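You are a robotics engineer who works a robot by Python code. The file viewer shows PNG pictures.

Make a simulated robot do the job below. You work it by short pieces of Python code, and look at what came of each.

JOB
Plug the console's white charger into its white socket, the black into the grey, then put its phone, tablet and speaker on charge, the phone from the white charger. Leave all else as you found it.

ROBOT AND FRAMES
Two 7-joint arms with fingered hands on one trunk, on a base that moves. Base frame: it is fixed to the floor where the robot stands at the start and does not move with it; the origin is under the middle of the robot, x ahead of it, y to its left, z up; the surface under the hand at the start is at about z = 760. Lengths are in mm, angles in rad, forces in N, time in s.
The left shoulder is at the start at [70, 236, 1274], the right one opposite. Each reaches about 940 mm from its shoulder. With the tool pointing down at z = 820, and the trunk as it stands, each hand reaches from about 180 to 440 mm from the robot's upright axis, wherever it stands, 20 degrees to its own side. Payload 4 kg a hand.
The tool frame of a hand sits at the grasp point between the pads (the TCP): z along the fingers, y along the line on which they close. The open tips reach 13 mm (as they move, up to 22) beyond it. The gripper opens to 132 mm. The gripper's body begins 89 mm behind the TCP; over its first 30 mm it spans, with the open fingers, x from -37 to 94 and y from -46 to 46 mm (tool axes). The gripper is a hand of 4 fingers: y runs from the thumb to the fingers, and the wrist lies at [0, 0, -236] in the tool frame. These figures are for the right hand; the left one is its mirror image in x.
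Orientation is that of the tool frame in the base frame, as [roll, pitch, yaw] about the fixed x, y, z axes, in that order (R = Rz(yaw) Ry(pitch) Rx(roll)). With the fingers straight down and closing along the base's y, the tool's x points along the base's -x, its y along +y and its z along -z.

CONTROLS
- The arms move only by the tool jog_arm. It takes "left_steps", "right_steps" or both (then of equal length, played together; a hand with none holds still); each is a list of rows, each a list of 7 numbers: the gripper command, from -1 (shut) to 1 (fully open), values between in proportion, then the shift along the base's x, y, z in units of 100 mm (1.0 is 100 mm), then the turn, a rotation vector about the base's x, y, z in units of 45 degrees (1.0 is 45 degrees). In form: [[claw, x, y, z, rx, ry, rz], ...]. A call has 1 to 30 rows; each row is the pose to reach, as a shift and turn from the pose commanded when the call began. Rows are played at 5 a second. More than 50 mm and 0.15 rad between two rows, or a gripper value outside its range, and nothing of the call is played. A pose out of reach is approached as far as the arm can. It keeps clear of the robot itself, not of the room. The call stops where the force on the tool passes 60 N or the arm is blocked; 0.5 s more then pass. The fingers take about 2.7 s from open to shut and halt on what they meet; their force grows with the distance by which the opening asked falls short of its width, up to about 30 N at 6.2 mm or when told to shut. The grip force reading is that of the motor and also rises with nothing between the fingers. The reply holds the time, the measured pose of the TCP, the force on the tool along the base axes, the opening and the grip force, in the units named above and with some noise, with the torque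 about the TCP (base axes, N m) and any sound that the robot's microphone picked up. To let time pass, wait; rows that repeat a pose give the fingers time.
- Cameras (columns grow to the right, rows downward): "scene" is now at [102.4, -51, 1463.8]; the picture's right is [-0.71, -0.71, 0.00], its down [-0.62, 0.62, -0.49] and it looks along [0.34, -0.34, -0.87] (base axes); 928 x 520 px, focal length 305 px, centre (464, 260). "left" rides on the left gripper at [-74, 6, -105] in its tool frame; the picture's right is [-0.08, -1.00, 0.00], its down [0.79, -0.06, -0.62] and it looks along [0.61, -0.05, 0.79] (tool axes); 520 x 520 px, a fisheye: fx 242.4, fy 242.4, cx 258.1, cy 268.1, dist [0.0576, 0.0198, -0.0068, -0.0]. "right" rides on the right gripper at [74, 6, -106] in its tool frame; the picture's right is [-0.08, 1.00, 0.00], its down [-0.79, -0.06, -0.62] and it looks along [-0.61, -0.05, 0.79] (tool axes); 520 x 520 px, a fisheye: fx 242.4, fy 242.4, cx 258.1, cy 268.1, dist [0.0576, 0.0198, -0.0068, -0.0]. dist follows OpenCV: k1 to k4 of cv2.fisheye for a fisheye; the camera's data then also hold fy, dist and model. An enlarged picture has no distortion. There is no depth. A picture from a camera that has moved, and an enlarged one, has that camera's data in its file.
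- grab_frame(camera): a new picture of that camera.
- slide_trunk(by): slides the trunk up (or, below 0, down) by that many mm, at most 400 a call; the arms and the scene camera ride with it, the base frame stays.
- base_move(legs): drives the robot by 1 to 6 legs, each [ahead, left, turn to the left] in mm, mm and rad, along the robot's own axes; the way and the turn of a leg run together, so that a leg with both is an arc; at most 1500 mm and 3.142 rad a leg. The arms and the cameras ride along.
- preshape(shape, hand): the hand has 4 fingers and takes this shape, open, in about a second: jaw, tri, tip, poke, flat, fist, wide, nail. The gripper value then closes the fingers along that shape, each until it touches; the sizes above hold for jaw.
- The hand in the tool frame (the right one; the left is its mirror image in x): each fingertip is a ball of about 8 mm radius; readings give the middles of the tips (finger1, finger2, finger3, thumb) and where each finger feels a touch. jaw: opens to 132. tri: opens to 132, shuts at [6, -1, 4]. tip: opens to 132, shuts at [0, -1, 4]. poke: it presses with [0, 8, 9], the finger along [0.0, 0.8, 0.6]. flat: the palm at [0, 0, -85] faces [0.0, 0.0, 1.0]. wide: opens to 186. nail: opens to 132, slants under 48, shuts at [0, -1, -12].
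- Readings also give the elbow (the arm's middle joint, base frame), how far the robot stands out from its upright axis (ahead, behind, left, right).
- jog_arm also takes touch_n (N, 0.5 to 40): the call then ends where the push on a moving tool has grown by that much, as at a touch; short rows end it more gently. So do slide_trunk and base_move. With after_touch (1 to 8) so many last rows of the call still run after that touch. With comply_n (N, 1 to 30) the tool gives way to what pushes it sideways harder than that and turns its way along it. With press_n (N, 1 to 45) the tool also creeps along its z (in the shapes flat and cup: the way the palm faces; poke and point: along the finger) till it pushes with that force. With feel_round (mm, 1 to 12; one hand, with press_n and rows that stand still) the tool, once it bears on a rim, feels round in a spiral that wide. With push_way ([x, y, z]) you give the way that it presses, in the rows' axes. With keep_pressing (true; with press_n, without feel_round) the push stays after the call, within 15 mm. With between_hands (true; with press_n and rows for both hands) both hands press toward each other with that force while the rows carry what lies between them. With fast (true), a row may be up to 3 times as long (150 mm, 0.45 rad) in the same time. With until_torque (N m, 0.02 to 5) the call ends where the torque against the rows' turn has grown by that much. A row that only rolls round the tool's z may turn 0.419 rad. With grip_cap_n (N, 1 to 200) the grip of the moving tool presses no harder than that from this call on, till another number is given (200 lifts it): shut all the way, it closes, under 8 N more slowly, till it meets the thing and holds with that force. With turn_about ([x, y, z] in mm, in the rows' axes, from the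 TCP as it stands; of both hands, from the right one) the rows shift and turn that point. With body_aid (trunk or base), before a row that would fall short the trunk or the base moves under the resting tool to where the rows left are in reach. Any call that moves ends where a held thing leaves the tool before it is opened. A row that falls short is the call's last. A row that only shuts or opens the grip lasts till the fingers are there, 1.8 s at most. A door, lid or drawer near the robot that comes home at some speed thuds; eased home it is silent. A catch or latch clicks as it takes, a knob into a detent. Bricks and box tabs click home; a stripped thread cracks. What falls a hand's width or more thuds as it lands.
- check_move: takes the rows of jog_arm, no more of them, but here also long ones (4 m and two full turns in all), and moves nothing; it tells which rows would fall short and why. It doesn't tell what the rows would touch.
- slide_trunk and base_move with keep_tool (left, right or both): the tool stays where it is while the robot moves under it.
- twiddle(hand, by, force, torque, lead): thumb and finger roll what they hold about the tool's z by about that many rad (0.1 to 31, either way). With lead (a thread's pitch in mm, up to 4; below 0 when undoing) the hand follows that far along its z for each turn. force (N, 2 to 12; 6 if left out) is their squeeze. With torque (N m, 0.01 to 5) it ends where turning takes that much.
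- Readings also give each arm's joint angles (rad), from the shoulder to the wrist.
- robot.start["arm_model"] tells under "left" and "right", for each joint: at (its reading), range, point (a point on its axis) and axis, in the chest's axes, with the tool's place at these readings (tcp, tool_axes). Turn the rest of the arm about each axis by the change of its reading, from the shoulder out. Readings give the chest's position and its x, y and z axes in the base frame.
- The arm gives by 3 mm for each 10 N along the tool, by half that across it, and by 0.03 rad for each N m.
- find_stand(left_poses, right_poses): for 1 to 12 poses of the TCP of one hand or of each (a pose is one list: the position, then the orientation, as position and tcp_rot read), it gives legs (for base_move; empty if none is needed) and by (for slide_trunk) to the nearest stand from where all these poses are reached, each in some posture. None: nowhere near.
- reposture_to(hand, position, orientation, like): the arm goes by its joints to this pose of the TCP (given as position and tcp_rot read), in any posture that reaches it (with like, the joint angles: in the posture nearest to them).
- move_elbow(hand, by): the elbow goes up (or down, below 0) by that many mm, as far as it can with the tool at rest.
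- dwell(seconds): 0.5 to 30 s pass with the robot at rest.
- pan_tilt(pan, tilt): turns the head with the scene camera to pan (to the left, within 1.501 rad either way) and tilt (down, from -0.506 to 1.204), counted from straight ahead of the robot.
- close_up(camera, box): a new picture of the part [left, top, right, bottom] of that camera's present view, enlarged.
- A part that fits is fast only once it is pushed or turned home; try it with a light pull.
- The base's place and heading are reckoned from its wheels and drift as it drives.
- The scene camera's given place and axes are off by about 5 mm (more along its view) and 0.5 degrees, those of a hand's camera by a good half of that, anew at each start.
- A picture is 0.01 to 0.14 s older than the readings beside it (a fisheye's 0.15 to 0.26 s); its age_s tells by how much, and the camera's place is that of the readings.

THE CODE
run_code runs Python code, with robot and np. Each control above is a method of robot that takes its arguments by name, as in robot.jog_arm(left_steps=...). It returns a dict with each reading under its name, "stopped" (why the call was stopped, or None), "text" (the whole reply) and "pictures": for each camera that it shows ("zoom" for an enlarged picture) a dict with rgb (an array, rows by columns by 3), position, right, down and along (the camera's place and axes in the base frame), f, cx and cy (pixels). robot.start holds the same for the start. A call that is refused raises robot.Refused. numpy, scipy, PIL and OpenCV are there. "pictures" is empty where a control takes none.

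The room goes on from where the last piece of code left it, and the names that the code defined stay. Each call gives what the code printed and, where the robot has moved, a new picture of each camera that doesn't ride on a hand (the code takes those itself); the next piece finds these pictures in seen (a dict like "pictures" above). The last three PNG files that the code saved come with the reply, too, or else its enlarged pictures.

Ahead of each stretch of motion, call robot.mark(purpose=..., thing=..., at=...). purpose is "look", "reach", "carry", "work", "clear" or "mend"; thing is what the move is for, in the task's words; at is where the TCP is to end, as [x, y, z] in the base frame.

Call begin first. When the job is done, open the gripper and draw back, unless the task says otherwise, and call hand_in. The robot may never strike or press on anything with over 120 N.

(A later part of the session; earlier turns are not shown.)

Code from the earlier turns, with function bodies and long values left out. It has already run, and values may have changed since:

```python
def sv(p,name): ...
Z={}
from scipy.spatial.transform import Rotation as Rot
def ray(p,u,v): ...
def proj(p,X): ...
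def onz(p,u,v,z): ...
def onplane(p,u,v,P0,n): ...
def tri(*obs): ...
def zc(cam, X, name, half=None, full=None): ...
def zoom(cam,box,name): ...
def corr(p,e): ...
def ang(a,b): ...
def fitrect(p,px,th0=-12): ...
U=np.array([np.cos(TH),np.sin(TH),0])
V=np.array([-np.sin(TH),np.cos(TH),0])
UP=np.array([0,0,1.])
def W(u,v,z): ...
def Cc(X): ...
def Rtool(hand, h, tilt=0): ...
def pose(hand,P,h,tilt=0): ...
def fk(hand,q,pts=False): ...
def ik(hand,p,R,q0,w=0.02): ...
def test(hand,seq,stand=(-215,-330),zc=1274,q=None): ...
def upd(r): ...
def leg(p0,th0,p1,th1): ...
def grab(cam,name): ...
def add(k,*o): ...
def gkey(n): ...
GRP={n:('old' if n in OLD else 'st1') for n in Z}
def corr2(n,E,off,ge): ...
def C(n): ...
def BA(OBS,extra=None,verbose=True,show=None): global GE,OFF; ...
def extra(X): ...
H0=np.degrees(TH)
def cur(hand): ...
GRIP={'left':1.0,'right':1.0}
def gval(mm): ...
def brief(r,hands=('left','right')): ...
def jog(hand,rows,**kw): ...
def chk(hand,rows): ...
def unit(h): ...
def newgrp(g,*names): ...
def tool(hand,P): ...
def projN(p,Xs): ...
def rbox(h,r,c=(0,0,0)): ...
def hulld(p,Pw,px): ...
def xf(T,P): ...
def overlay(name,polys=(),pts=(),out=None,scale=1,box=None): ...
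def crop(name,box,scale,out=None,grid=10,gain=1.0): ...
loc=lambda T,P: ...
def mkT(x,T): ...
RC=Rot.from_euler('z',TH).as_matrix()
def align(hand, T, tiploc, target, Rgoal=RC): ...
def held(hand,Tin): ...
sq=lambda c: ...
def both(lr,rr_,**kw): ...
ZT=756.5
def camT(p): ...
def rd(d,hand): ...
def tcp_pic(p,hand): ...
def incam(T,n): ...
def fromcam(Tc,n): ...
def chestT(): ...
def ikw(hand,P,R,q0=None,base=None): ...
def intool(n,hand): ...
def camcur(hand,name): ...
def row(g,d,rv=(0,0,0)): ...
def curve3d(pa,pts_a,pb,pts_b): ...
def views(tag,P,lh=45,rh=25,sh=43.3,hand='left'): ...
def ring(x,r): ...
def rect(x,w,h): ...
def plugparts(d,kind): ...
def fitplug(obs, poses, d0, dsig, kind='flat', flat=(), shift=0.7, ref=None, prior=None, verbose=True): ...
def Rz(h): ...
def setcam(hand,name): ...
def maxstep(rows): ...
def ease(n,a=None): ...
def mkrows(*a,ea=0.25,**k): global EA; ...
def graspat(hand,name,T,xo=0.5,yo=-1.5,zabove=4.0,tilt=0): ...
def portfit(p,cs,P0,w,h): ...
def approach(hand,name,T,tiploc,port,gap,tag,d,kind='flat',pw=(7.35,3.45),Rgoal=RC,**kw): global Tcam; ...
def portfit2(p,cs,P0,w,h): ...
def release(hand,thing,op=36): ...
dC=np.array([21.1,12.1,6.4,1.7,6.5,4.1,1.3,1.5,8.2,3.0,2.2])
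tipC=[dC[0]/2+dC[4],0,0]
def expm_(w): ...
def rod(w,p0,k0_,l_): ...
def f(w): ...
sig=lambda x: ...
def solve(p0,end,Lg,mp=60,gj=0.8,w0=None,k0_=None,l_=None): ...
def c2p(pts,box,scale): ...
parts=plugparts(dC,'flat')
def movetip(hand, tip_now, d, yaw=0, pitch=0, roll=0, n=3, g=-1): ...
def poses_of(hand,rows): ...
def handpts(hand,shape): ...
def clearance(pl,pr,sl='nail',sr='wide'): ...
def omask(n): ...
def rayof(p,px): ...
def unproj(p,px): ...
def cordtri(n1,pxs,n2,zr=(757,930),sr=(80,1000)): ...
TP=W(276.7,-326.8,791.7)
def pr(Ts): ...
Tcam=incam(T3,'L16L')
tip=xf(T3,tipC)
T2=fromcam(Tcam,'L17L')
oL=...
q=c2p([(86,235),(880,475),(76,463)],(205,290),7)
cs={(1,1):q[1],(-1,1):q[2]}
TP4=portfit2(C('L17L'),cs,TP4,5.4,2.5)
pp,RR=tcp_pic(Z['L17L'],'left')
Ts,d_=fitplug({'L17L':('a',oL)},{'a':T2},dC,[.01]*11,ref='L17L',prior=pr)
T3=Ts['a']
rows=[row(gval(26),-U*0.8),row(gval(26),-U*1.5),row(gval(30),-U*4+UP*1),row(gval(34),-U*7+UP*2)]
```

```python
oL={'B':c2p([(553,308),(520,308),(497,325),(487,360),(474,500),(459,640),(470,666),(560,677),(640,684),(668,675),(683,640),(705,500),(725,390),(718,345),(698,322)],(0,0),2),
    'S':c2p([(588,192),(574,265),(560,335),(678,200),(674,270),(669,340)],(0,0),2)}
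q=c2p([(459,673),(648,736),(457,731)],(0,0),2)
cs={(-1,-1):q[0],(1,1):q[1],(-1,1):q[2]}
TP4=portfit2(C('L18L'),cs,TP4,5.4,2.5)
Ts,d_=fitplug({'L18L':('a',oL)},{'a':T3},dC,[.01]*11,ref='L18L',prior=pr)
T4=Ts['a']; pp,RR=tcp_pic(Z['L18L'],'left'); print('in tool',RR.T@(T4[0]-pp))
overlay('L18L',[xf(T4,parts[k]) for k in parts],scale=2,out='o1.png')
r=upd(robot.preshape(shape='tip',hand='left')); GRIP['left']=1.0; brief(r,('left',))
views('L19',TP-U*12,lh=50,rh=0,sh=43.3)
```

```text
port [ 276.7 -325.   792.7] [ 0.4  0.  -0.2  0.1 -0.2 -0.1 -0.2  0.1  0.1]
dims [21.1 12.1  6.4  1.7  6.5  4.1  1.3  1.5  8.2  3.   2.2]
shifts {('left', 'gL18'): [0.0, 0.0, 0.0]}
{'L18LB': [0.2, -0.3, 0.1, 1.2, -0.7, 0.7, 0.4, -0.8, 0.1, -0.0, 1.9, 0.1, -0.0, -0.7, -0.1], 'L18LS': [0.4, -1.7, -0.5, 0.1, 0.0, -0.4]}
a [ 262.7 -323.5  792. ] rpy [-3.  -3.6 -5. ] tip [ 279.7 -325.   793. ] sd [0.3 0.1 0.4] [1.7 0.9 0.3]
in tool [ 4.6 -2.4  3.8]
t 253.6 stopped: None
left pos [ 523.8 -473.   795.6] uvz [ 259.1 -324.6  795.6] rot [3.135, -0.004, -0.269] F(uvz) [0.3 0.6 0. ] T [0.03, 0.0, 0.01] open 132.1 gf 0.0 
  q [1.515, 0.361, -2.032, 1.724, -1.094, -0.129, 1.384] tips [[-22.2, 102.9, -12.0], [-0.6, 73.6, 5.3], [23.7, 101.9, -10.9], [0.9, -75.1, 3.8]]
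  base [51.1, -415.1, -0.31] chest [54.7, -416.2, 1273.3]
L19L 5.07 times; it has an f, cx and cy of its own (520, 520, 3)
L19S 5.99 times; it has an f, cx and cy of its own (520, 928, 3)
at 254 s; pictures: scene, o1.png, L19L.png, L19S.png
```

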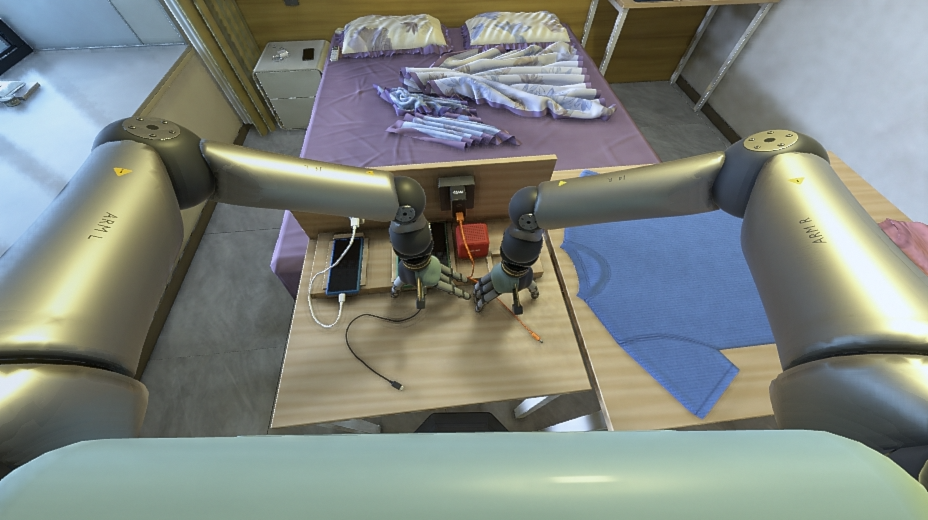

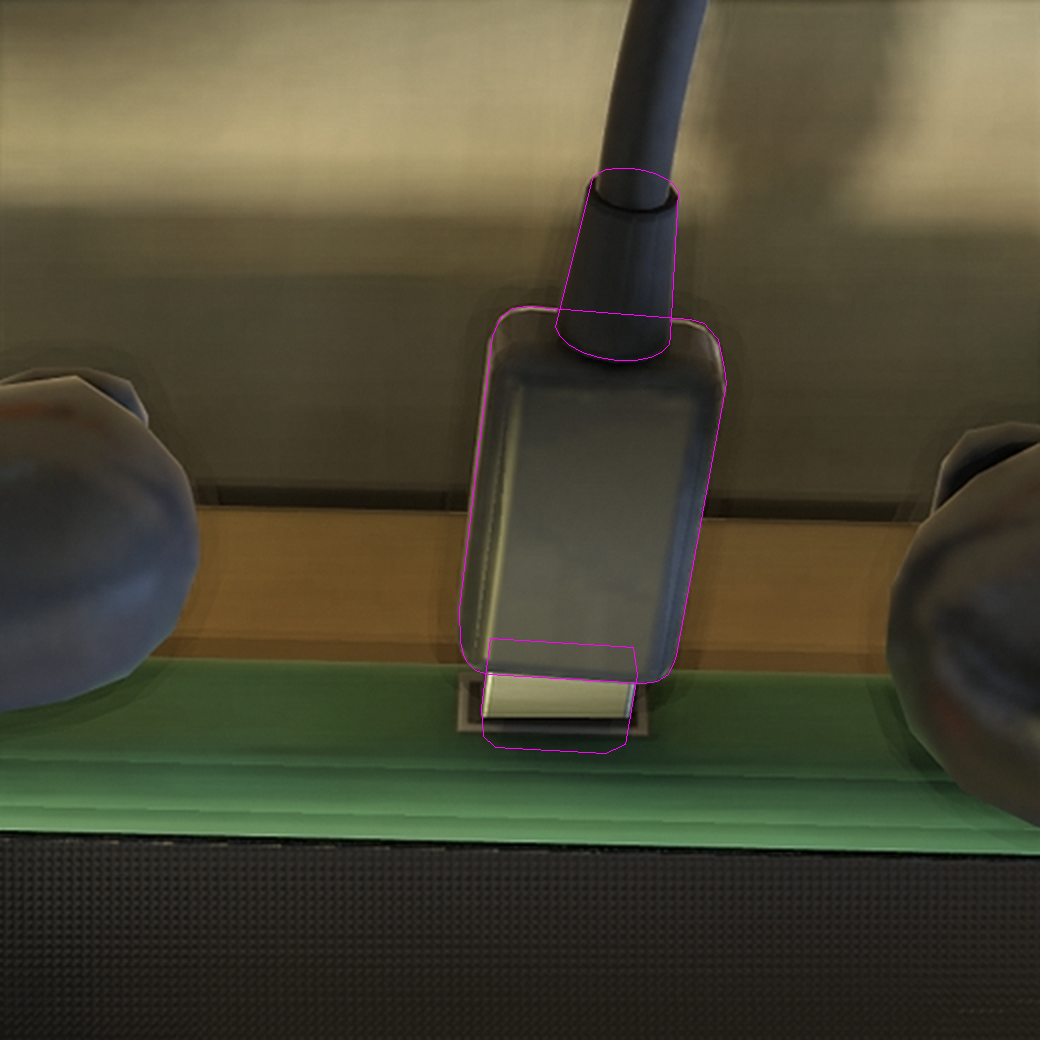

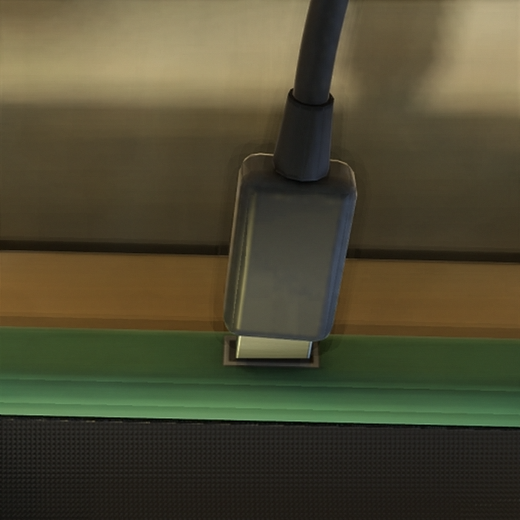

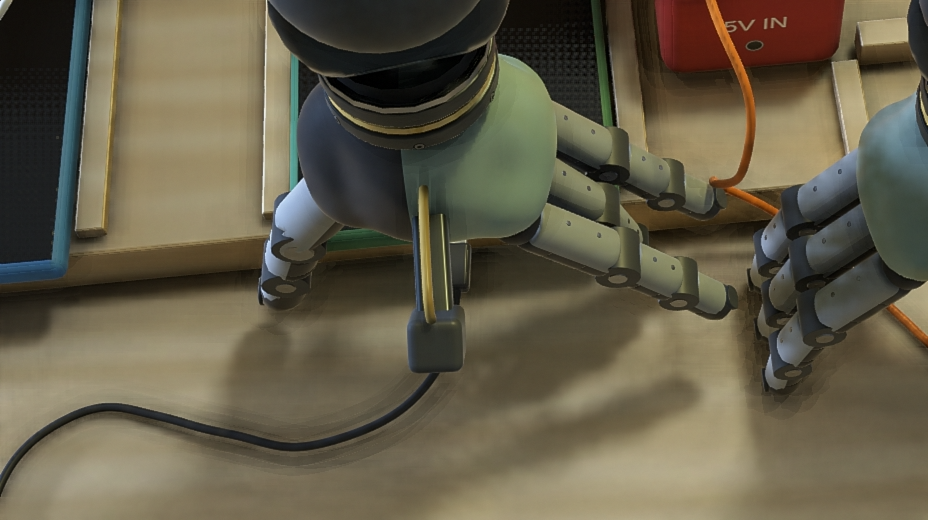

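```python
dd=V*1.0+UP*1.5+U*0.5
r=jog('left',[row(gval(o),dd) for o in(90,55,20,20)])
views('L20',TP-U*14,lh=50,rh=0,sh=0)
overlay('L20L',[xf(T4,parts[k]) for k in parts],scale=2,out='o1.png')
```

```text
t 257.1 stopped: None
left pos [ 525.4 -472.4  797.4] uvz [ 260.6 -323.7  797.4] rot [3.135, -0.004, -0.269] F(uvz) [-0.4  0.7 -0.3] T [0.01, 0.01, -0.01] open 19.7 gf 0.1 
  q [1.518, 0.365, -2.03, 1.724, -1.094, -0.126, 1.381] tips [[-22.3, 101.7, -11.8], [-0.2, 19.8, 6.5], [22.9, 99.7, -10.3], [0.4, -19.6, 3.2]]
  base [51.1, -415.1, -0.31] chest [54.8, -416.3, 1273.3]
   left_mean force : [0.05, -0.15, -0.09]
   right_mean force : [-0.19, 0.19, 0.16]
   left joints allow a turn about the tool's z of : [4.538, -1.745]
L20L 5.05 times; it has an f, cx and cy of its own (520, 520, 3)
at 257 s; pictures: scene, L20L.png, o1.png
```

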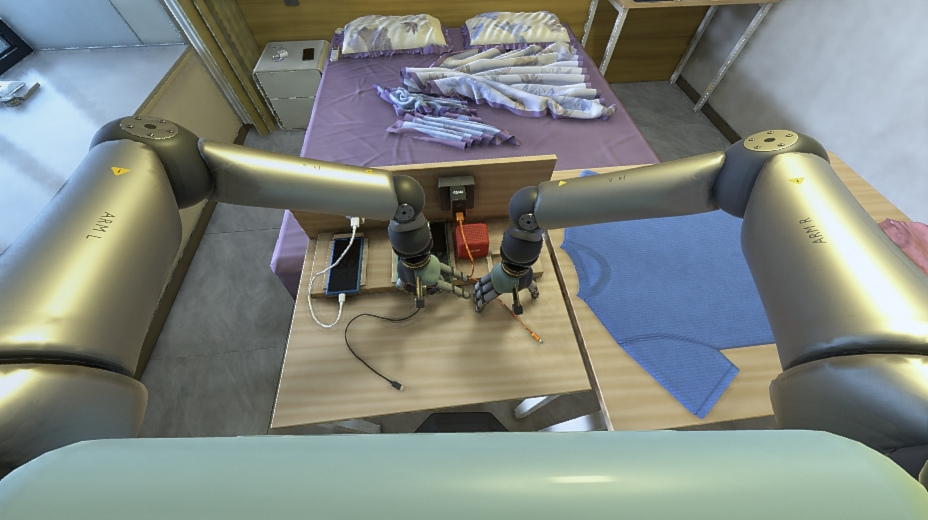

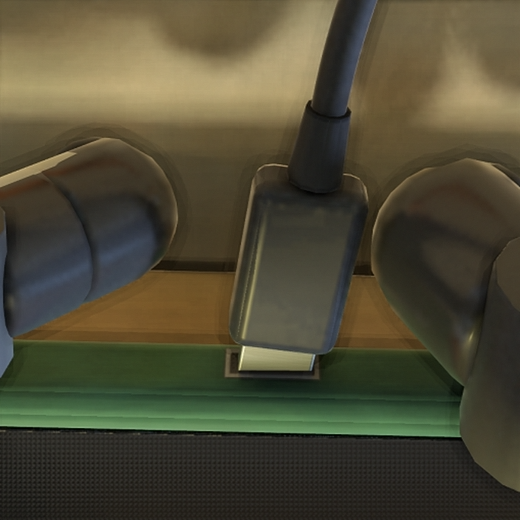

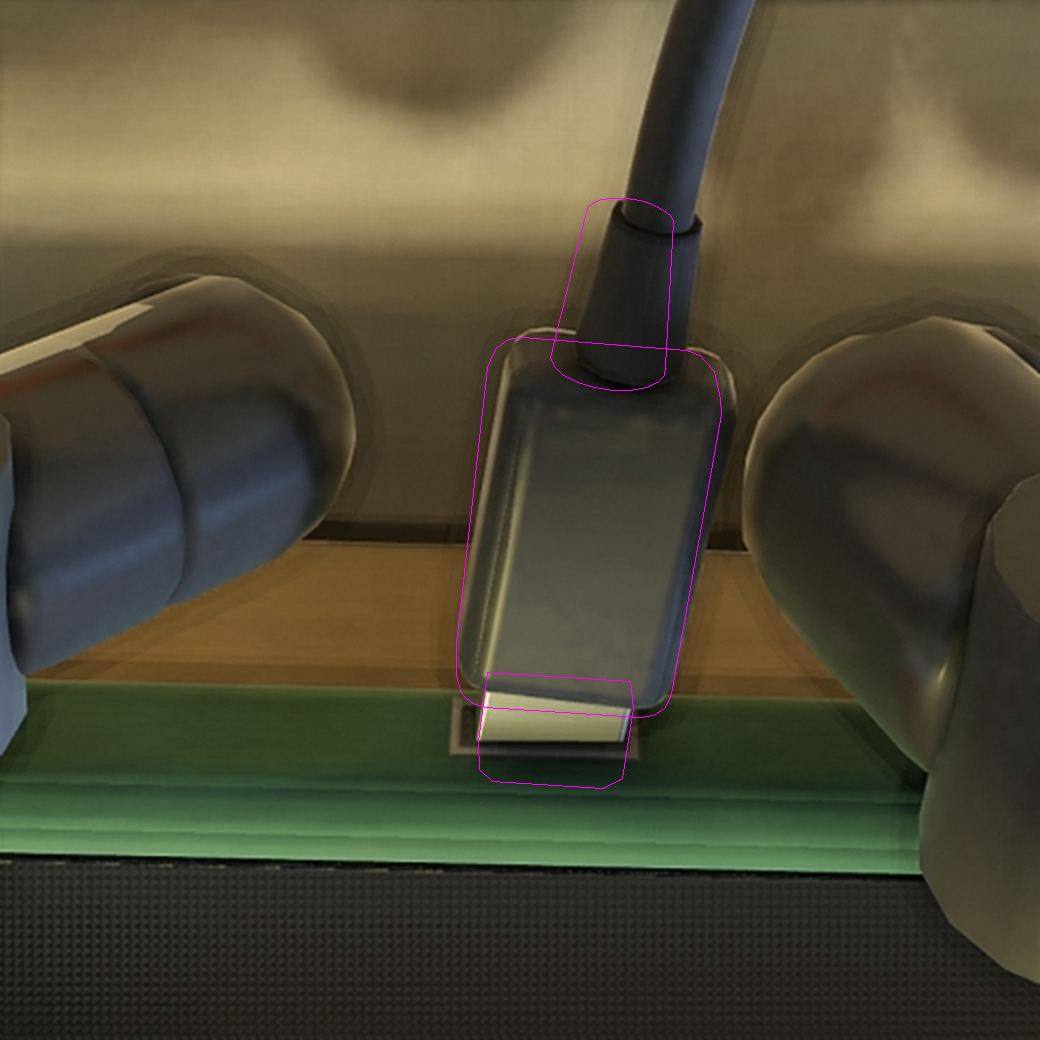

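```python
r=jog('left',[row(-1,[0,0,0])]*3,grip_cap_n=7)
r=jog('left',[row(-1,[0,0,0])]*3,press_n=3,push_way=list(map(float,U)))
views('L21',TP-U*14,lh=50,rh=0,sh=0)
crop('L21L',(180,80,380,400),3,out='c1.png',grid=10,gain=2.0)
```

```text
t 259.3 stopped: None
left pos [ 525.3 -472.5  797.4] uvz [ 260.5 -323.8  797.4] rot [3.133, -0.004, -0.27] F(uvz) [-1.   0.2  0.1] T [-0.01, -0.02, -0.03] open 8.1 gf 7.0 
  q [1.517, 0.365, -2.03, 1.724, -1.094, -0.126, 1.381] tips [[-23.2, 87.2, -1.2], [-0.3, 9.2, 5.2], [23.1, 85.6, -1.1], [0.8, -14.8, 3.1]]
  base [51.1, -415.1, -0.31] chest [54.7, -416.2, 1273.3]
   left_mean force : [0.17, -0.01, 0.02]
   left_touch : [None, [0.2, 3.6, 5.3], None, [0.3, -8.1, 2.6]]
   right_mean force : [-0.06, 0.02, -0.05]
   left joints allow a turn about the tool's z of : [4.538, -1.745]
t 260.5 stopped: None
left pos [ 525.7 -472.7  797.4] uvz [ 260.9 -324.   797.4] rot [3.135, -0.002, -0.27] F(uvz) [-2.8  0.3  1. ] T [0.02, 0.01, 0.02] open 8.1 gf 7.1 
  q [1.517, 0.363, -2.03, 1.717, -1.096, -0.122, 1.377] tips [[-23.3, 78.0, 4.1], [-0.3, 9.2, 5.2], [22.9, 77.2, 3.2], [0.8, -14.8, 3.1]]
  base [51.0, -415.1, -0.31] chest [53.3, -416.7, 1273.4]
   left_mean force : [-2.33, 0.4, -0.1]
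   left_touch : [None, [0.0, 4.2, 4.2], None, [-0.1, -7.6, 4.5]]
   right_mean force : [-0.23, -0.18, -0.38]
   left joints allow a turn about the tool's z of : [4.538, -1.745]
L21L 5.05 times; it has an f, cx and cy of its own (520, 520, 3)
at 261 s; pictures: scene, L21L.png, c1.png
```

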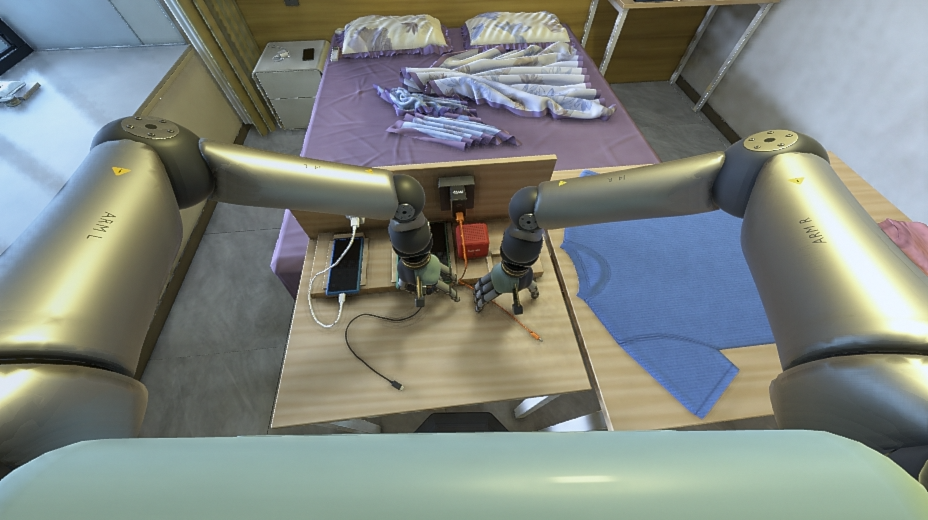

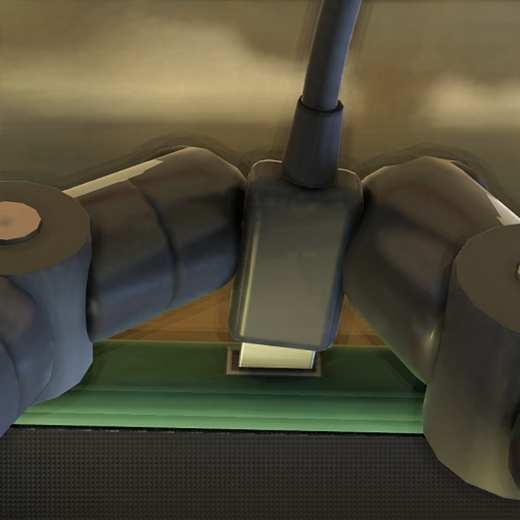

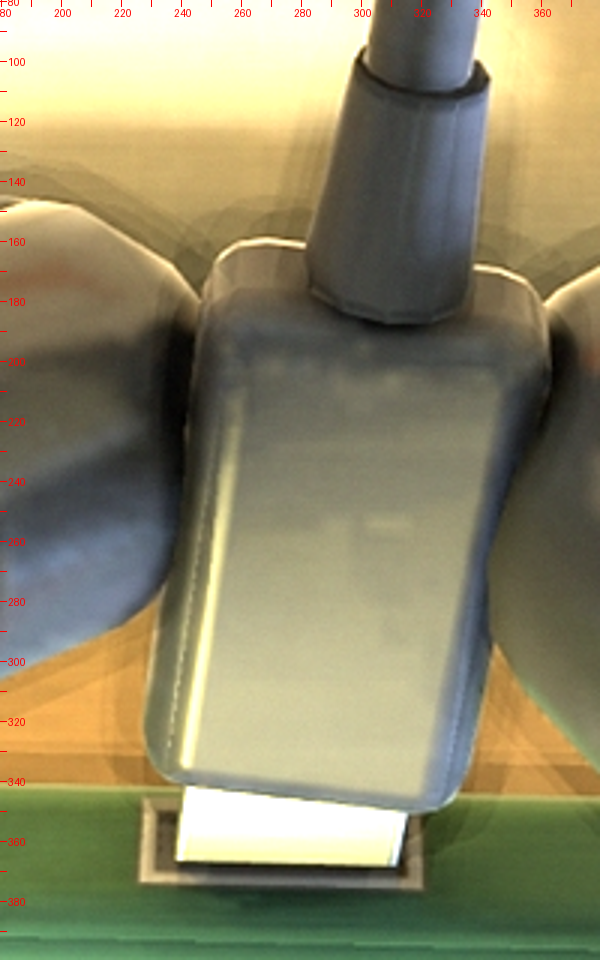

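```python
bL=(180,80)
oL={'B':c2p([(300,241),(262,238),(228,250),(208,285),(160,600),(143,720),(152,765),(185,784),(300,799),(415,812),(452,803),(473,760),(490,660),(485,265),(520,275),(544,305),(552,370)],bL,3),
    'S':c2p([(353,70),(330,170),(308,265),(490,85),(481,170),(473,260)],bL,3)}
q=c2p([(142,797),(424,891),(138,884)],bL,3)
cs={(-1,-1):q[0],(1,1):q[1],(-1,1):q[2]}
TP4=portfit2(C('L21L'),cs,TP4,5.4,2.5)
Ts,d_=fitplug({'L21L':('a',oL)},{'a':T4},dC,[.01]*11,ref='L21L',prior=pr)
T4=Ts['a']; pp,RR=tcp_pic(Z['L21L'],'left'); print('in tool',RR.T@(T4[0]-pp))
ax=T4[1][:,0]; Lg=(TP4-pp)@U
dd=V*np.clip((ax@V)*Lg,-2.2,2.2)+UP*np.clip((ax@UP)*Lg,-1.5,1.5); print('shift',dd@V,dd@UP)
robot.mark(purpose='work',thing="black cable's plug into the tablet",at=list(map(float,cur('left')[0]+U*4+dd)))
r=jog('left',[row(-1,dd)]*3,press_n=5,push_way=list(map(float,U)),grip_cap_n=18)
r=jog('left',[row(-1,[0,0,0])]*7,press_n=16,push_way=list(map(float,U)))
views('L22',TP-U*10,lh=45,rh=0,sh=0)
crop('L22L',(180,80,380,400),3,out='c1.png',grid=10,gain=2.0)
```

```text
port [ 276.2 -325.3  792.4] [ 0.2  0.4  0.1 -0.  -0.3 -0.4 -0.2 -0.1 -0.1]
dims [21.1 12.1  6.4  1.7  6.5  4.1  1.3  1.5  8.2  3.   2.2]
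shifts {('left', 'gL21'): [0.0, 0.0, -0.0]}
{'L21LB': [0.5, -0.1, -0.9, -0.9, -0.1, 0.6, -0.2, -0.6, -0.1, -0.3, 0.2, 0.9, -0.5, 0.4, -0.4, -1.2, -0.4], 'L21LS': [0.6, -0.9, -2.2, 0.1, -0.6, -0.8]}
a [ 262.1 -323.5  791.7] rpy [ 0.2 -1.6 -6.4] tip [ 279.  -325.4  792.2] sd [0.3 0.1 0.5] [1.3 1.  0.2]
in tool [ 2.  -1.5  4.5]
shift -1.7947411277490444 0.441032006254815
t 261.3 stopped: None
left pos [ 526.2 -474.9  797.1] uvz [ 261.9 -326.   797.1] rot [3.135, 0.0, -0.267] F(uvz) [-2.9  1.2  0.6] T [0.0, 0.01, -0.01] open 8.3 gf 18.7 
  q [1.517, 0.36, -2.028, 1.714, -1.098, -0.119, 1.377] tips [[-23.1, 77.8, 2.8], [0.1, 9.5, 4.7], [22.5, 77.5, 4.0], [0.8, -14.8, 3.1]]
  base [51.0, -415.1, -0.31] chest [53.4, -416.5, 1273.4]
   left_mean force : [-3.48, 1.6, 0.44]
   left_touch : [None, [-0.1, 4.2, 5.5], None, [-0.2, -7.5, 2.8]]
   right_mean force : [0.6, -0.35, 0.36]
   left joints allow a turn about the tool's z of : [4.538, -1.745]
t 263.0 stopped: None
left pos [ 531.1 -474.8  795.8] uvz [ 266.6 -324.9  795.8] rot [3.134, 0.008, -0.275] F(uvz) [-15.5   1.2   0.4] T [-0.14, 0.05, -0.2] open 8.4 gf 18.4 
  q [1.513, 0.354, -2.028, 1.682, -1.094, -0.098, 1.346] tips [[-23.1, 77.8, 2.8], [-0.1, 9.0, 3.8], [22.4, 78.1, 3.4], [-0.4, -14.4, 2.9]]
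  base [51.0, -415.1, -0.31] chest [51.6, -416.3, 1273.3]
   left_mean force : [-10.23, 3.69, 0.09]
   left_touch : [None, [0.1, 3.8, 4.3], [27.1, 77.7, 8.1], [-0.3, -8.8, 3.3]]
   right_mean force : [0.16, 0.02, -0.13]
   left joints allow a turn about the tool's z of : [4.538, -1.745]
   heard : snap
L22L 5.63 times; it has an f, cx and cy of its own (520, 520, 3)
at 263 s; pictures: scene, L22L.png, c1.png
```

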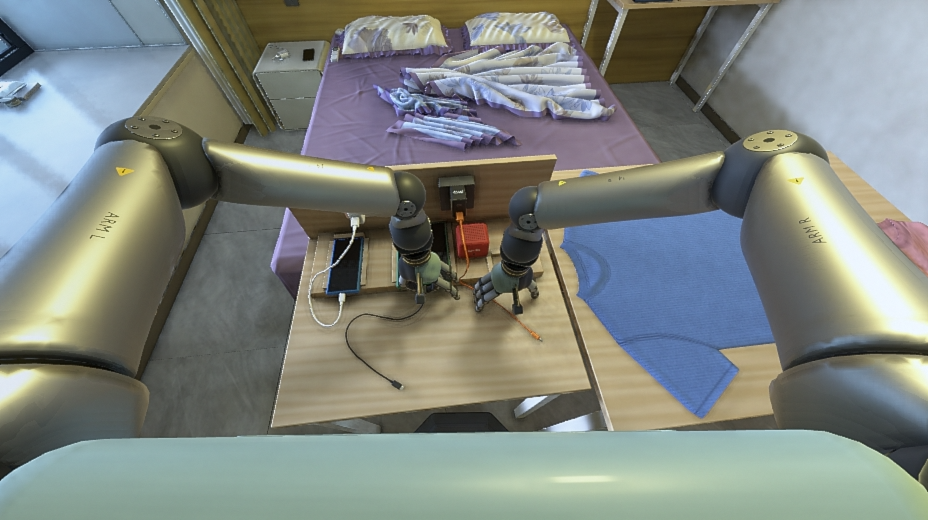

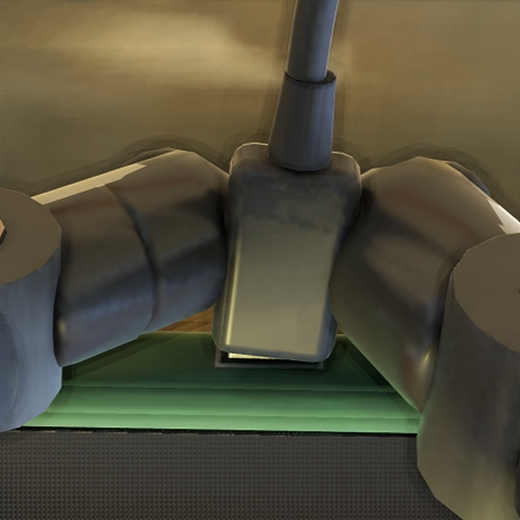

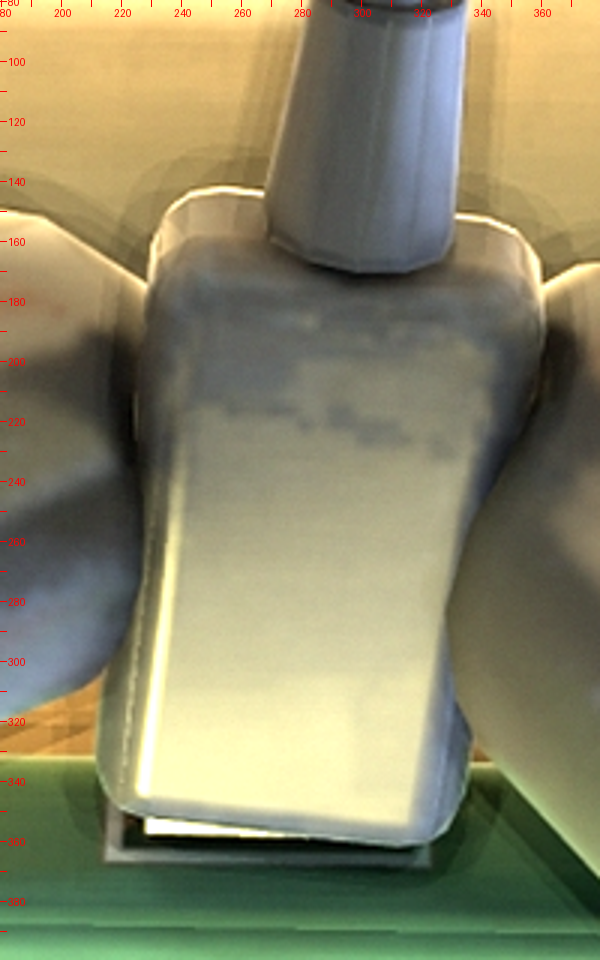

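```python
r=jog('left',[row(-1,-V*0.8+UP*0.3)]*5,press_n=21,push_way=list(map(float,U)))
views('L23',TP-U*10,lh=45,rh=0,sh=0)
crop('L23L',(190,300,360,400),6,out='c1.png',grid=10,gain=2.0)
```

```text
t 264.2 stopped: None
left pos [ 532.7 -476.2  794.8] uvz [ 268.5 -325.9  794.8] rot [3.13, 0.006, -0.282] F(uvz) [-20.9   2.6  -0.4] T [-0.11, 0.05, -0.43] open 8.4 gf 17.9 
  q [1.513, 0.354, -2.028, 1.676, -1.091, -0.094, 1.333] tips [[-23.1, 77.8, 2.8], [-0.1, 9.0, 3.8], [22.7, 78.1, 4.2], [-0.4, -14.4, 2.9]]
  base [51.0, -415.0, -0.31] chest [51.4, -413.6, 1272.4]
   left_mean force : [-18.7, 6.31, 0.45]
   left_touch : [None, [0.1, 4.2, 3.6], [26.5, 80.9, 8.5], [1.5, -9.6, 2.3]]
   right_mean force : [-0.32, 0.11, -0.19]
   left joints allow a turn about the tool's z of : [4.538, -1.745]
L23L 5.63 times; it has an f, cx and cy of its own (520, 520, 3)
at 264 s; pictures: scene, L23L.png, c1.png
```

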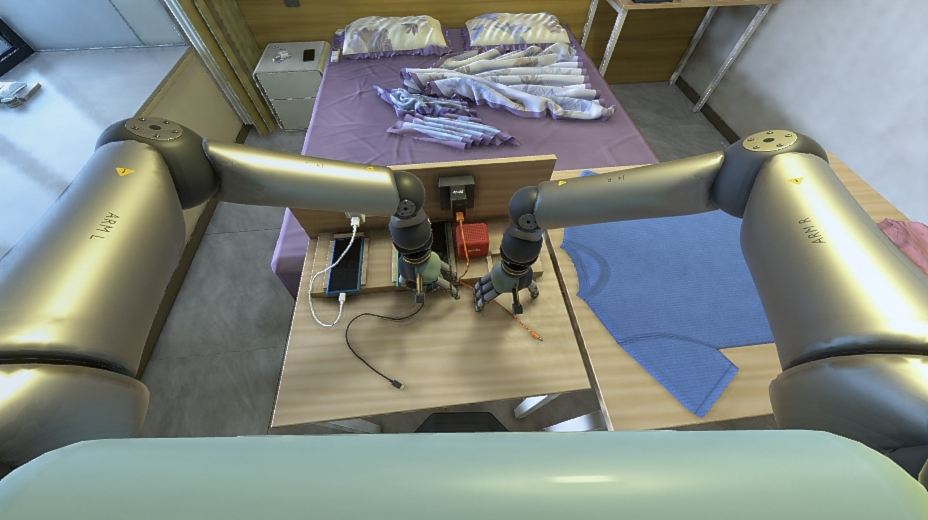

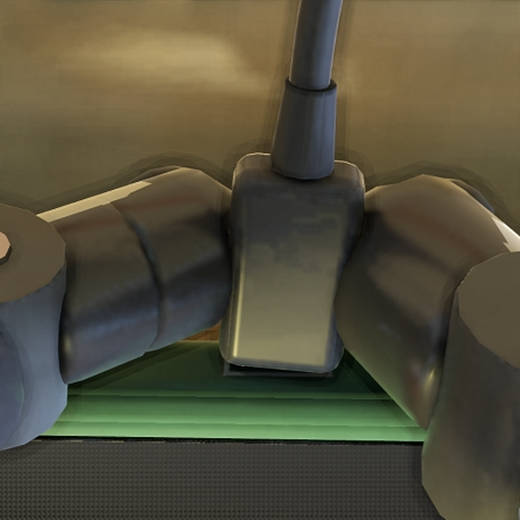

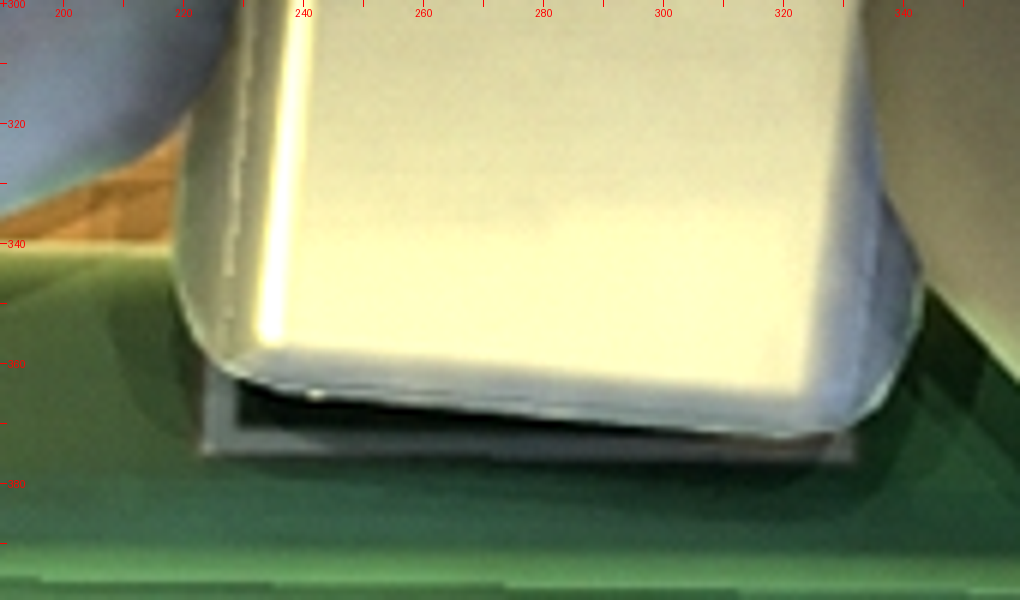

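```python
zoom('scene',[365,360,425,400],'M0S'); GRP['M0S']='gM0'
crop('M0S',(330,120,630,400),3,out='c1.png',grid=20,gain=1.3)
```

```text
M0S 13.00 times; it has an f, cx and cy of its own (520, 928, 3)
at 264 s; pictures: M0S.png, c1.png
```

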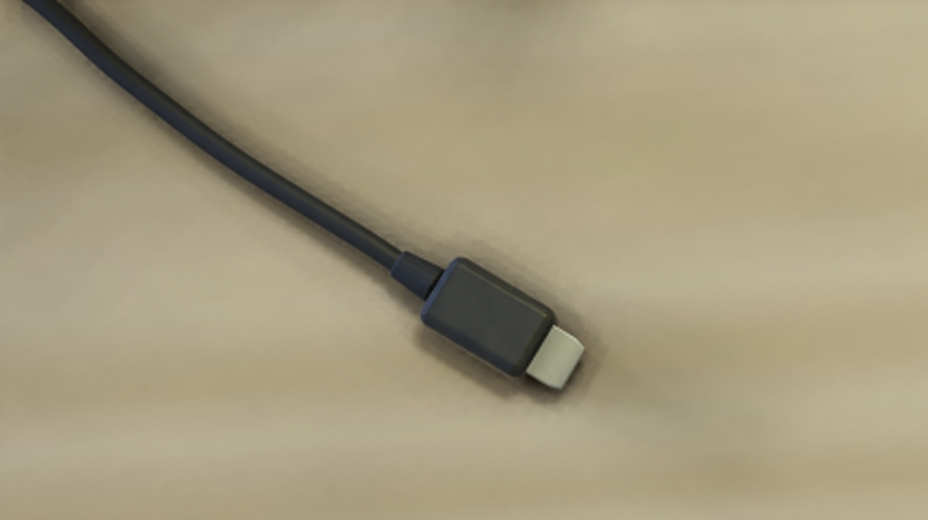

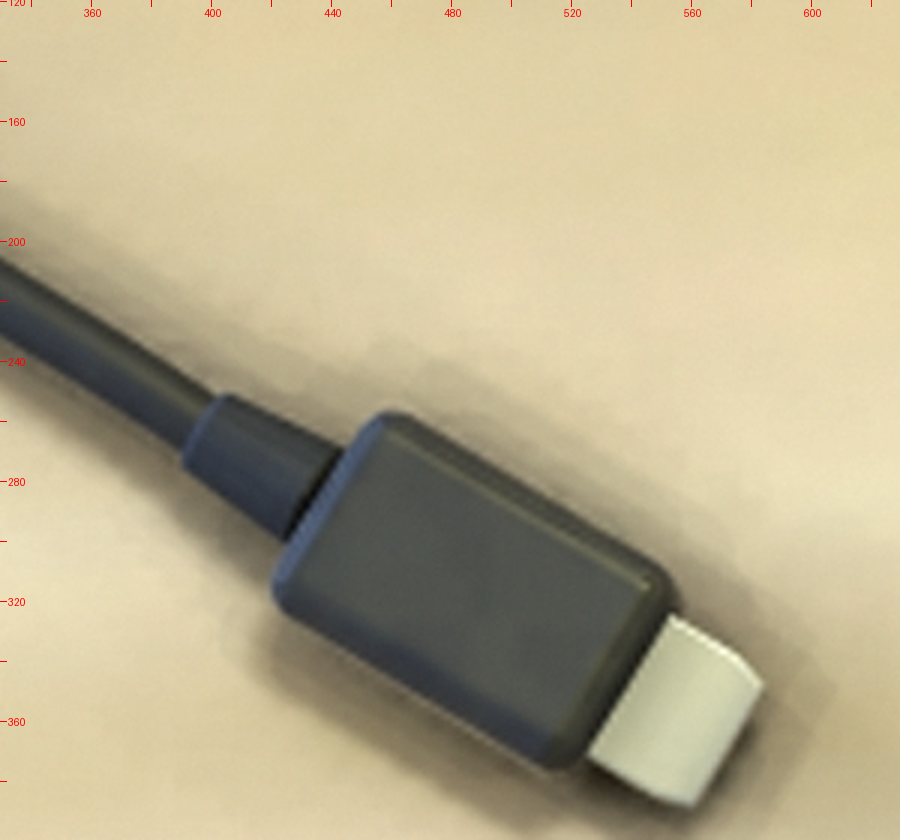

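```python
bL=(330,120)
oS={'B':c2p([(385,411),(405,413),(530,485),(660,565),(678,595),(585,755),(560,772),(535,767),(410,690),(285,612),(272,588),(280,560),(365,428)],bL,3),
    'M':c2p([(675,614),(738,650),(765,685),(730,748),(695,808),(655,797),(592,757)],bL,3),
    'S':c2p([(228,394),(285,421),(340,449),(183,463),(235,505),(284,540),(200,420)],bL,3)}
c0=onz(C('M0S'),488,317,760)
T0=(c0,Rot.from_euler('z',H0+238,degrees=True).as_matrix())
def ontable(Ts): return [(xf(Ts['a'],parts['B'])[:,2].min()-ZT)/0.4]
for r0 in(-20,0,20):
    T0=(c0,Rot.from_euler('z',H0+238,degrees=True).as_matrix()@Rot.from_euler('x',r0,degrees=True).as_matrix())
    Ts,d_=fitplug({'M0S':('a',oS)},{'a':T0},dC,[.01]*11,ref='M0S',prior=ontable)
Tb1=Ts['a']
overlay('M0S',[xf(Tb1,parts[k]) for k in parts],scale=3,box=(330,120,630,400),out='o1.png')
```

```text
dims [21.1 12.1  6.4  1.7  6.5  4.1  1.3  1.5  8.2  3.   2.2]
shifts {('scene', 'gM0'): [-0.0, 0.0, -0.0]}
{'M0SB': [-0.5, -0.8, -0.3, -1.1, -3.1, -4.9, -3.0, -0.5, -1.0, -0.4, -0.5, -0.2, -0.7], 'M0SM': [0.2, 0.7, 1.1, -0.2, 2.3, 0.3, 0.4], 'M0SS': [0.1, -0.3, -1.2, 0.2, -0.2, -0.8, 0.2]}
a [  55.3 -252.5  760. ] rpy [  -1.    -1.9 -124.3] tip [  45.7 -266.6  760.6] sd [0.1 0.1 0.5] [2.4 2.3 0.3]
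dims [21.1 12.1  6.4  1.7  6.5  4.1  1.3  1.5  8.2  3.   2.2]
shifts {('scene', 'gM0'): [0.0, 0.0, -0.0]}
{'M0SB': [-0.5, -0.8, -0.3, -1.1, -3.1, -4.9, -3.0, -0.5, -1.0, -0.4, -0.5, -0.2, -0.7], 'M0SM': [0.2, 0.7, 1.1, -0.2, 2.3, 0.3, 0.4], 'M0SS': [0.1, -0.3, -1.2, 0.2, -0.2, -0.8, 0.2]}
a [  55.3 -252.5  760. ] rpy [  -1.    -1.9 -124.3] tip [  45.7 -266.6  760.6] sd [0.1 0.1 0.5] [2.4 2.3 0.2]
dims [21.1 12.1  6.4  1.7  6.5  4.1  1.3  1.5  8.2  3.   2.2]
shifts {('scene', 'gM0'): [0.0, 0.0, -0.0]}
{'M0SB': [-0.7, -0.4, 0.2, -0.5, -3.2, -5.4, -2.3, 0.1, -0.4, -1.1, -0.5, 0.4, -1.5], 'M0SM': [0.7, 1.1, 0.9, -0.2, 2.4, 1.0, 0.4], 'M0SS': [0.0, -0.6, -1.5, 0.2, -0.1, -0.7, 0.1]}
a [  55.2 -252.6  760.3] rpy [   4.6   -2.  -124.3] tip [  45.6 -266.7  760.9] sd [0.1 0.1 0.5] [1.9 1.9 0.3]
at 264 s; pictures: o1.png
```

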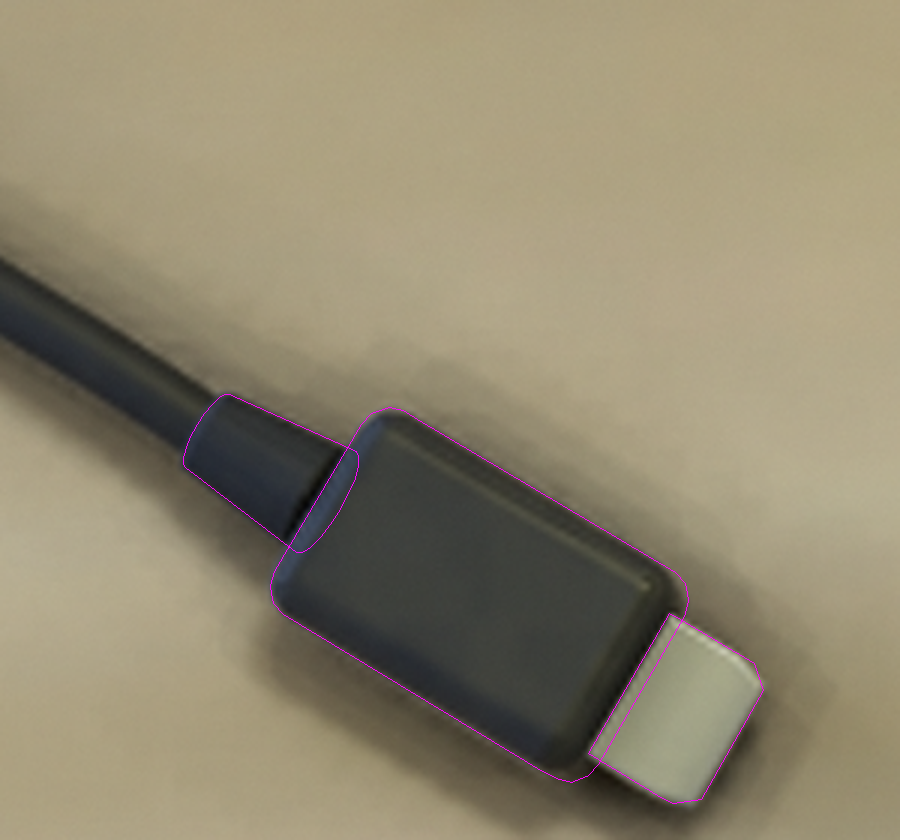

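```python
p,R=cur('left')
robot.mark(purpose='clear',thing="black cable's plug in the tablet",at=list(map(float,p-U*24+UP*34)))
rows=[row(-1,-U*3),row(gval(24),-U*4),row(gval(34),-U*4.5),row(gval(34),-U*9+UP*12),row(gval(34),-U*24+UP*34)]
r=jog('left',rows,grip_cap_n=200)
views('M1',TP-U*6,lh=45,rh=0,sh=0)
hb=np.degrees(np.arctan2(Tb1[1][1,0],Tb1[1][0,0]))
PLh=Tb1[0]+U*2+V*1-unit(hb)*2.5; PLh[2]=ZT+40; RLh=Rtool('left',hb)
lr=mkrows('left',PLh,RLh,via=[W(150,-290,830)],g=0.3,n=20,ea=0.2)
print(maxstep(lr)); t=robot.check_move(left_steps=lr)['text']; print(t)
PG=PLh.copy(); PG[2]=ZT
if t.startswith('every') and maxstep(lr)[1]<0.15:
    robot.mark(purpose='reach',thing="black cable's second plug",at=list(map(float,PG)))
    r=jog('left',lr)
    r=upd(robot.preshape(shape='nail',hand='left')); GRIP['left']=1.0
    views('M2',Tb1[0],lh=40,rh=0,sh=0)
    overlay('M2L',[xf(Tb1,parts[k]) for k in parts],scale=2,out='o1.png')
    zoom('scene',[400,265,460,305],'M2S')
```

```text
t 266.3 stopped: None
left pos [ 519.4 -476.   832.6] uvz [ 255.4 -328.5  832.6] rot [3.13, -0.008, -0.264] F(uvz) [ 1.4 -0.2  0.2] T [0.03, 0.0, 0.04] open 37.7 gf 0.1 
  q [1.567, 0.386, -1.977, 1.805, -1.159, -0.106, 1.442] tips [[-22.6, 102.2, -11.7], [-0.2, 26.0, 5.3], [22.8, 102.8, -11.9], [-0.4, -29.6, 4.4]]
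  base [51.2, -415.0, -0.31] chest [54.5, -415.9, 1272.8]
   left joints allow a turn about the tool's z of : [4.712, -1.571]
M1L 5.60 times; it has an f, cx and cy of its own (520, 520, 3)
(np.float64(13.962077028039507), 0.13204317003180954)
every row is in reach
left fingertips at the last pose, as now bent (base frame): [[288.0, -266.0, 807.0], [324.0, -338.0, 790.0], [255.0, -298.0, 807.0], [361.0, -376.0, 792.0]]
t 271.1 stopped: None
left pos [ 342.9 -357.1  795. ] uvz [  58.2 -248.5  795. ] rot [3.141, -0.001, -2.377] F(uvz) [-0.   0.6 -0.2] T [0.03, 0.01, -0.03] open 83.9 gf 0.0 
  q [1.459, 0.492, -2.19, 2.365, -1.133, -0.539, -0.288] tips [[-22.6, 102.2, -11.7], [0.0, 51.0, 4.8], [23.2, 102.0, -12.0], [0.5, -51.8, 4.6]]
  base [51.1, -415.1, -0.31] chest [52.6, -415.7, 1271.3]
   left joints allow a turn about the tool's z of : [2.793, -3.316]
   heard : pop
M2L 6.28 times; it has an f, cx and cy of its own (520, 520, 3)
M2S 13.00 times; it has an f, cx and cy of its own (520, 928, 3)
at 272 s; pictures: scene, M2L.png, o1.png, M2S.png
```

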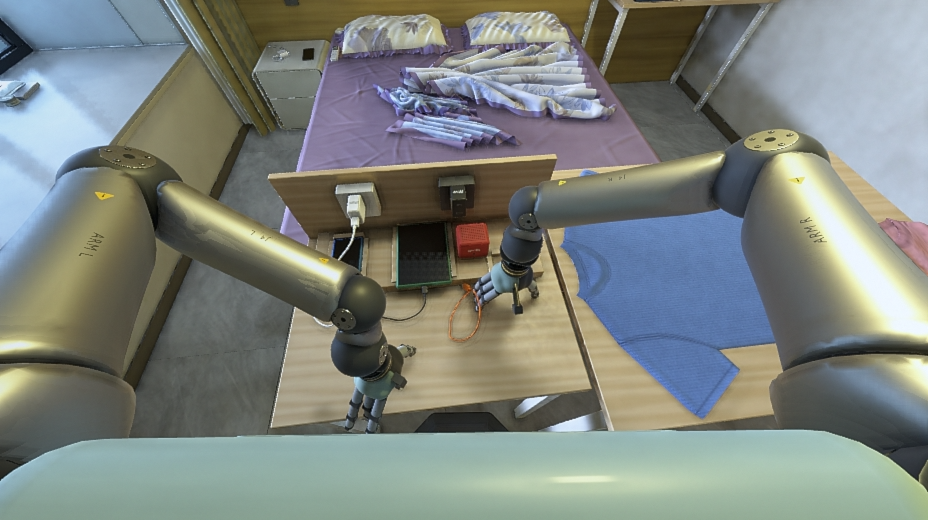

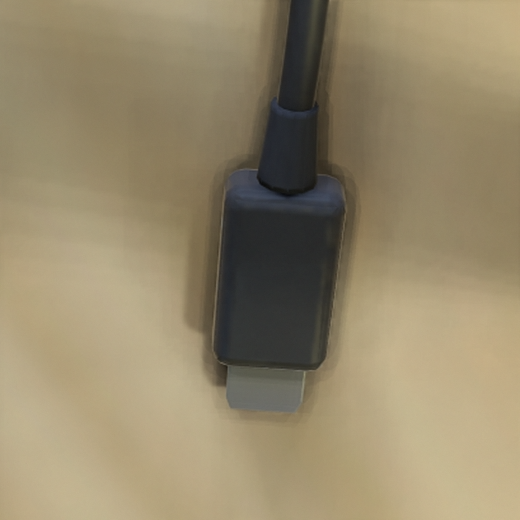

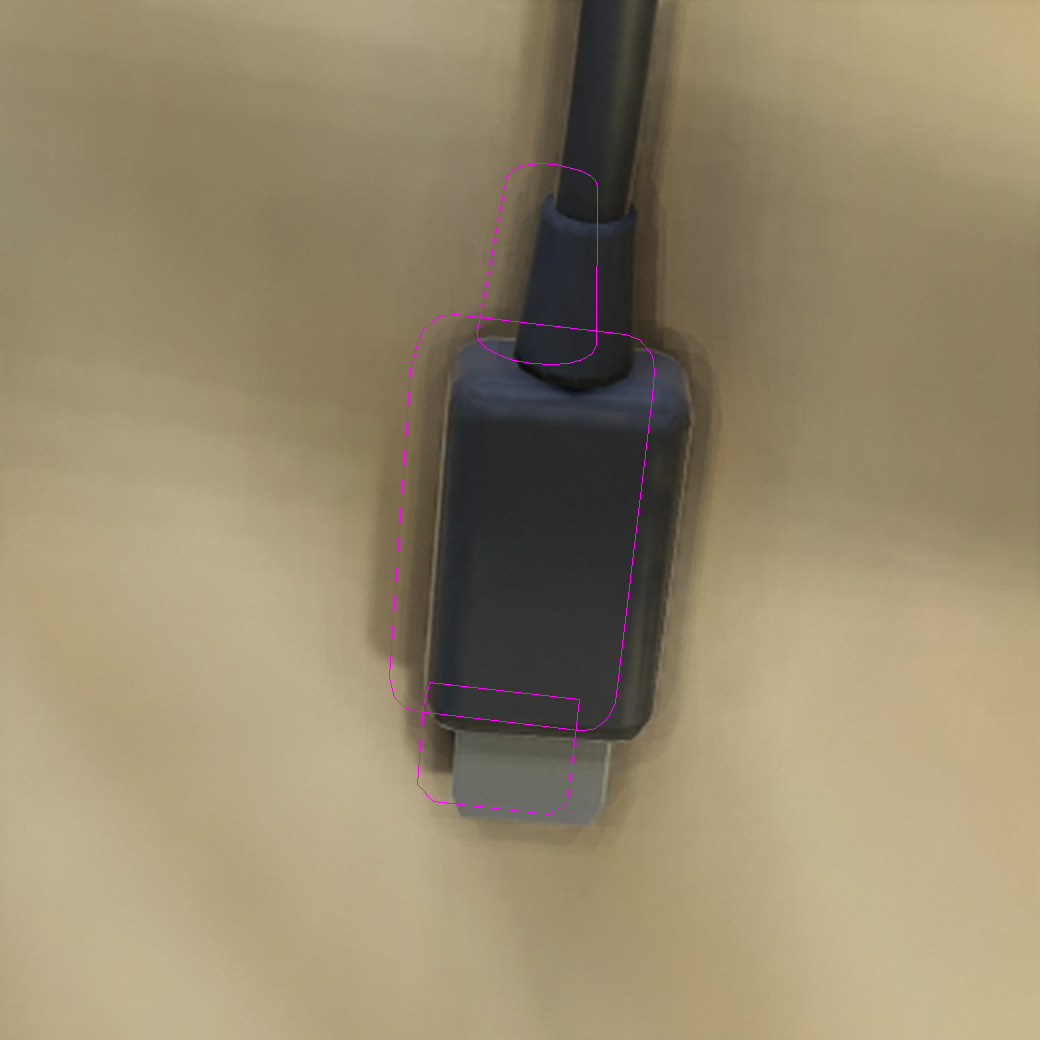

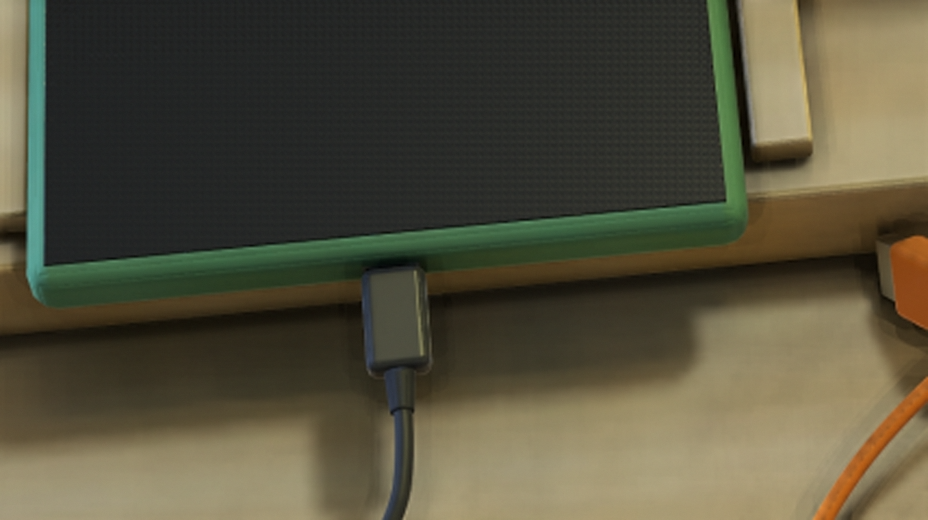

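```python
g='gM3'
zoom('scene',[415,165,525,265],'M3S1'); GRP['M3S1']=g
zoom('scene',[430,270,530,355],'M3S2'); GRP['M3S2']=g
grab('right','M3Rf'); GRP['M3Rf']=g
```

```text
M3S1 5.20 times; it has an f, cx and cy of its own (520, 928, 3)
M3S2 6.12 times; it has an f, cx and cy of its own (520, 928, 3)
at 272 s; pictures: M3S1.png, M3S2.png, M3Rf.png
```

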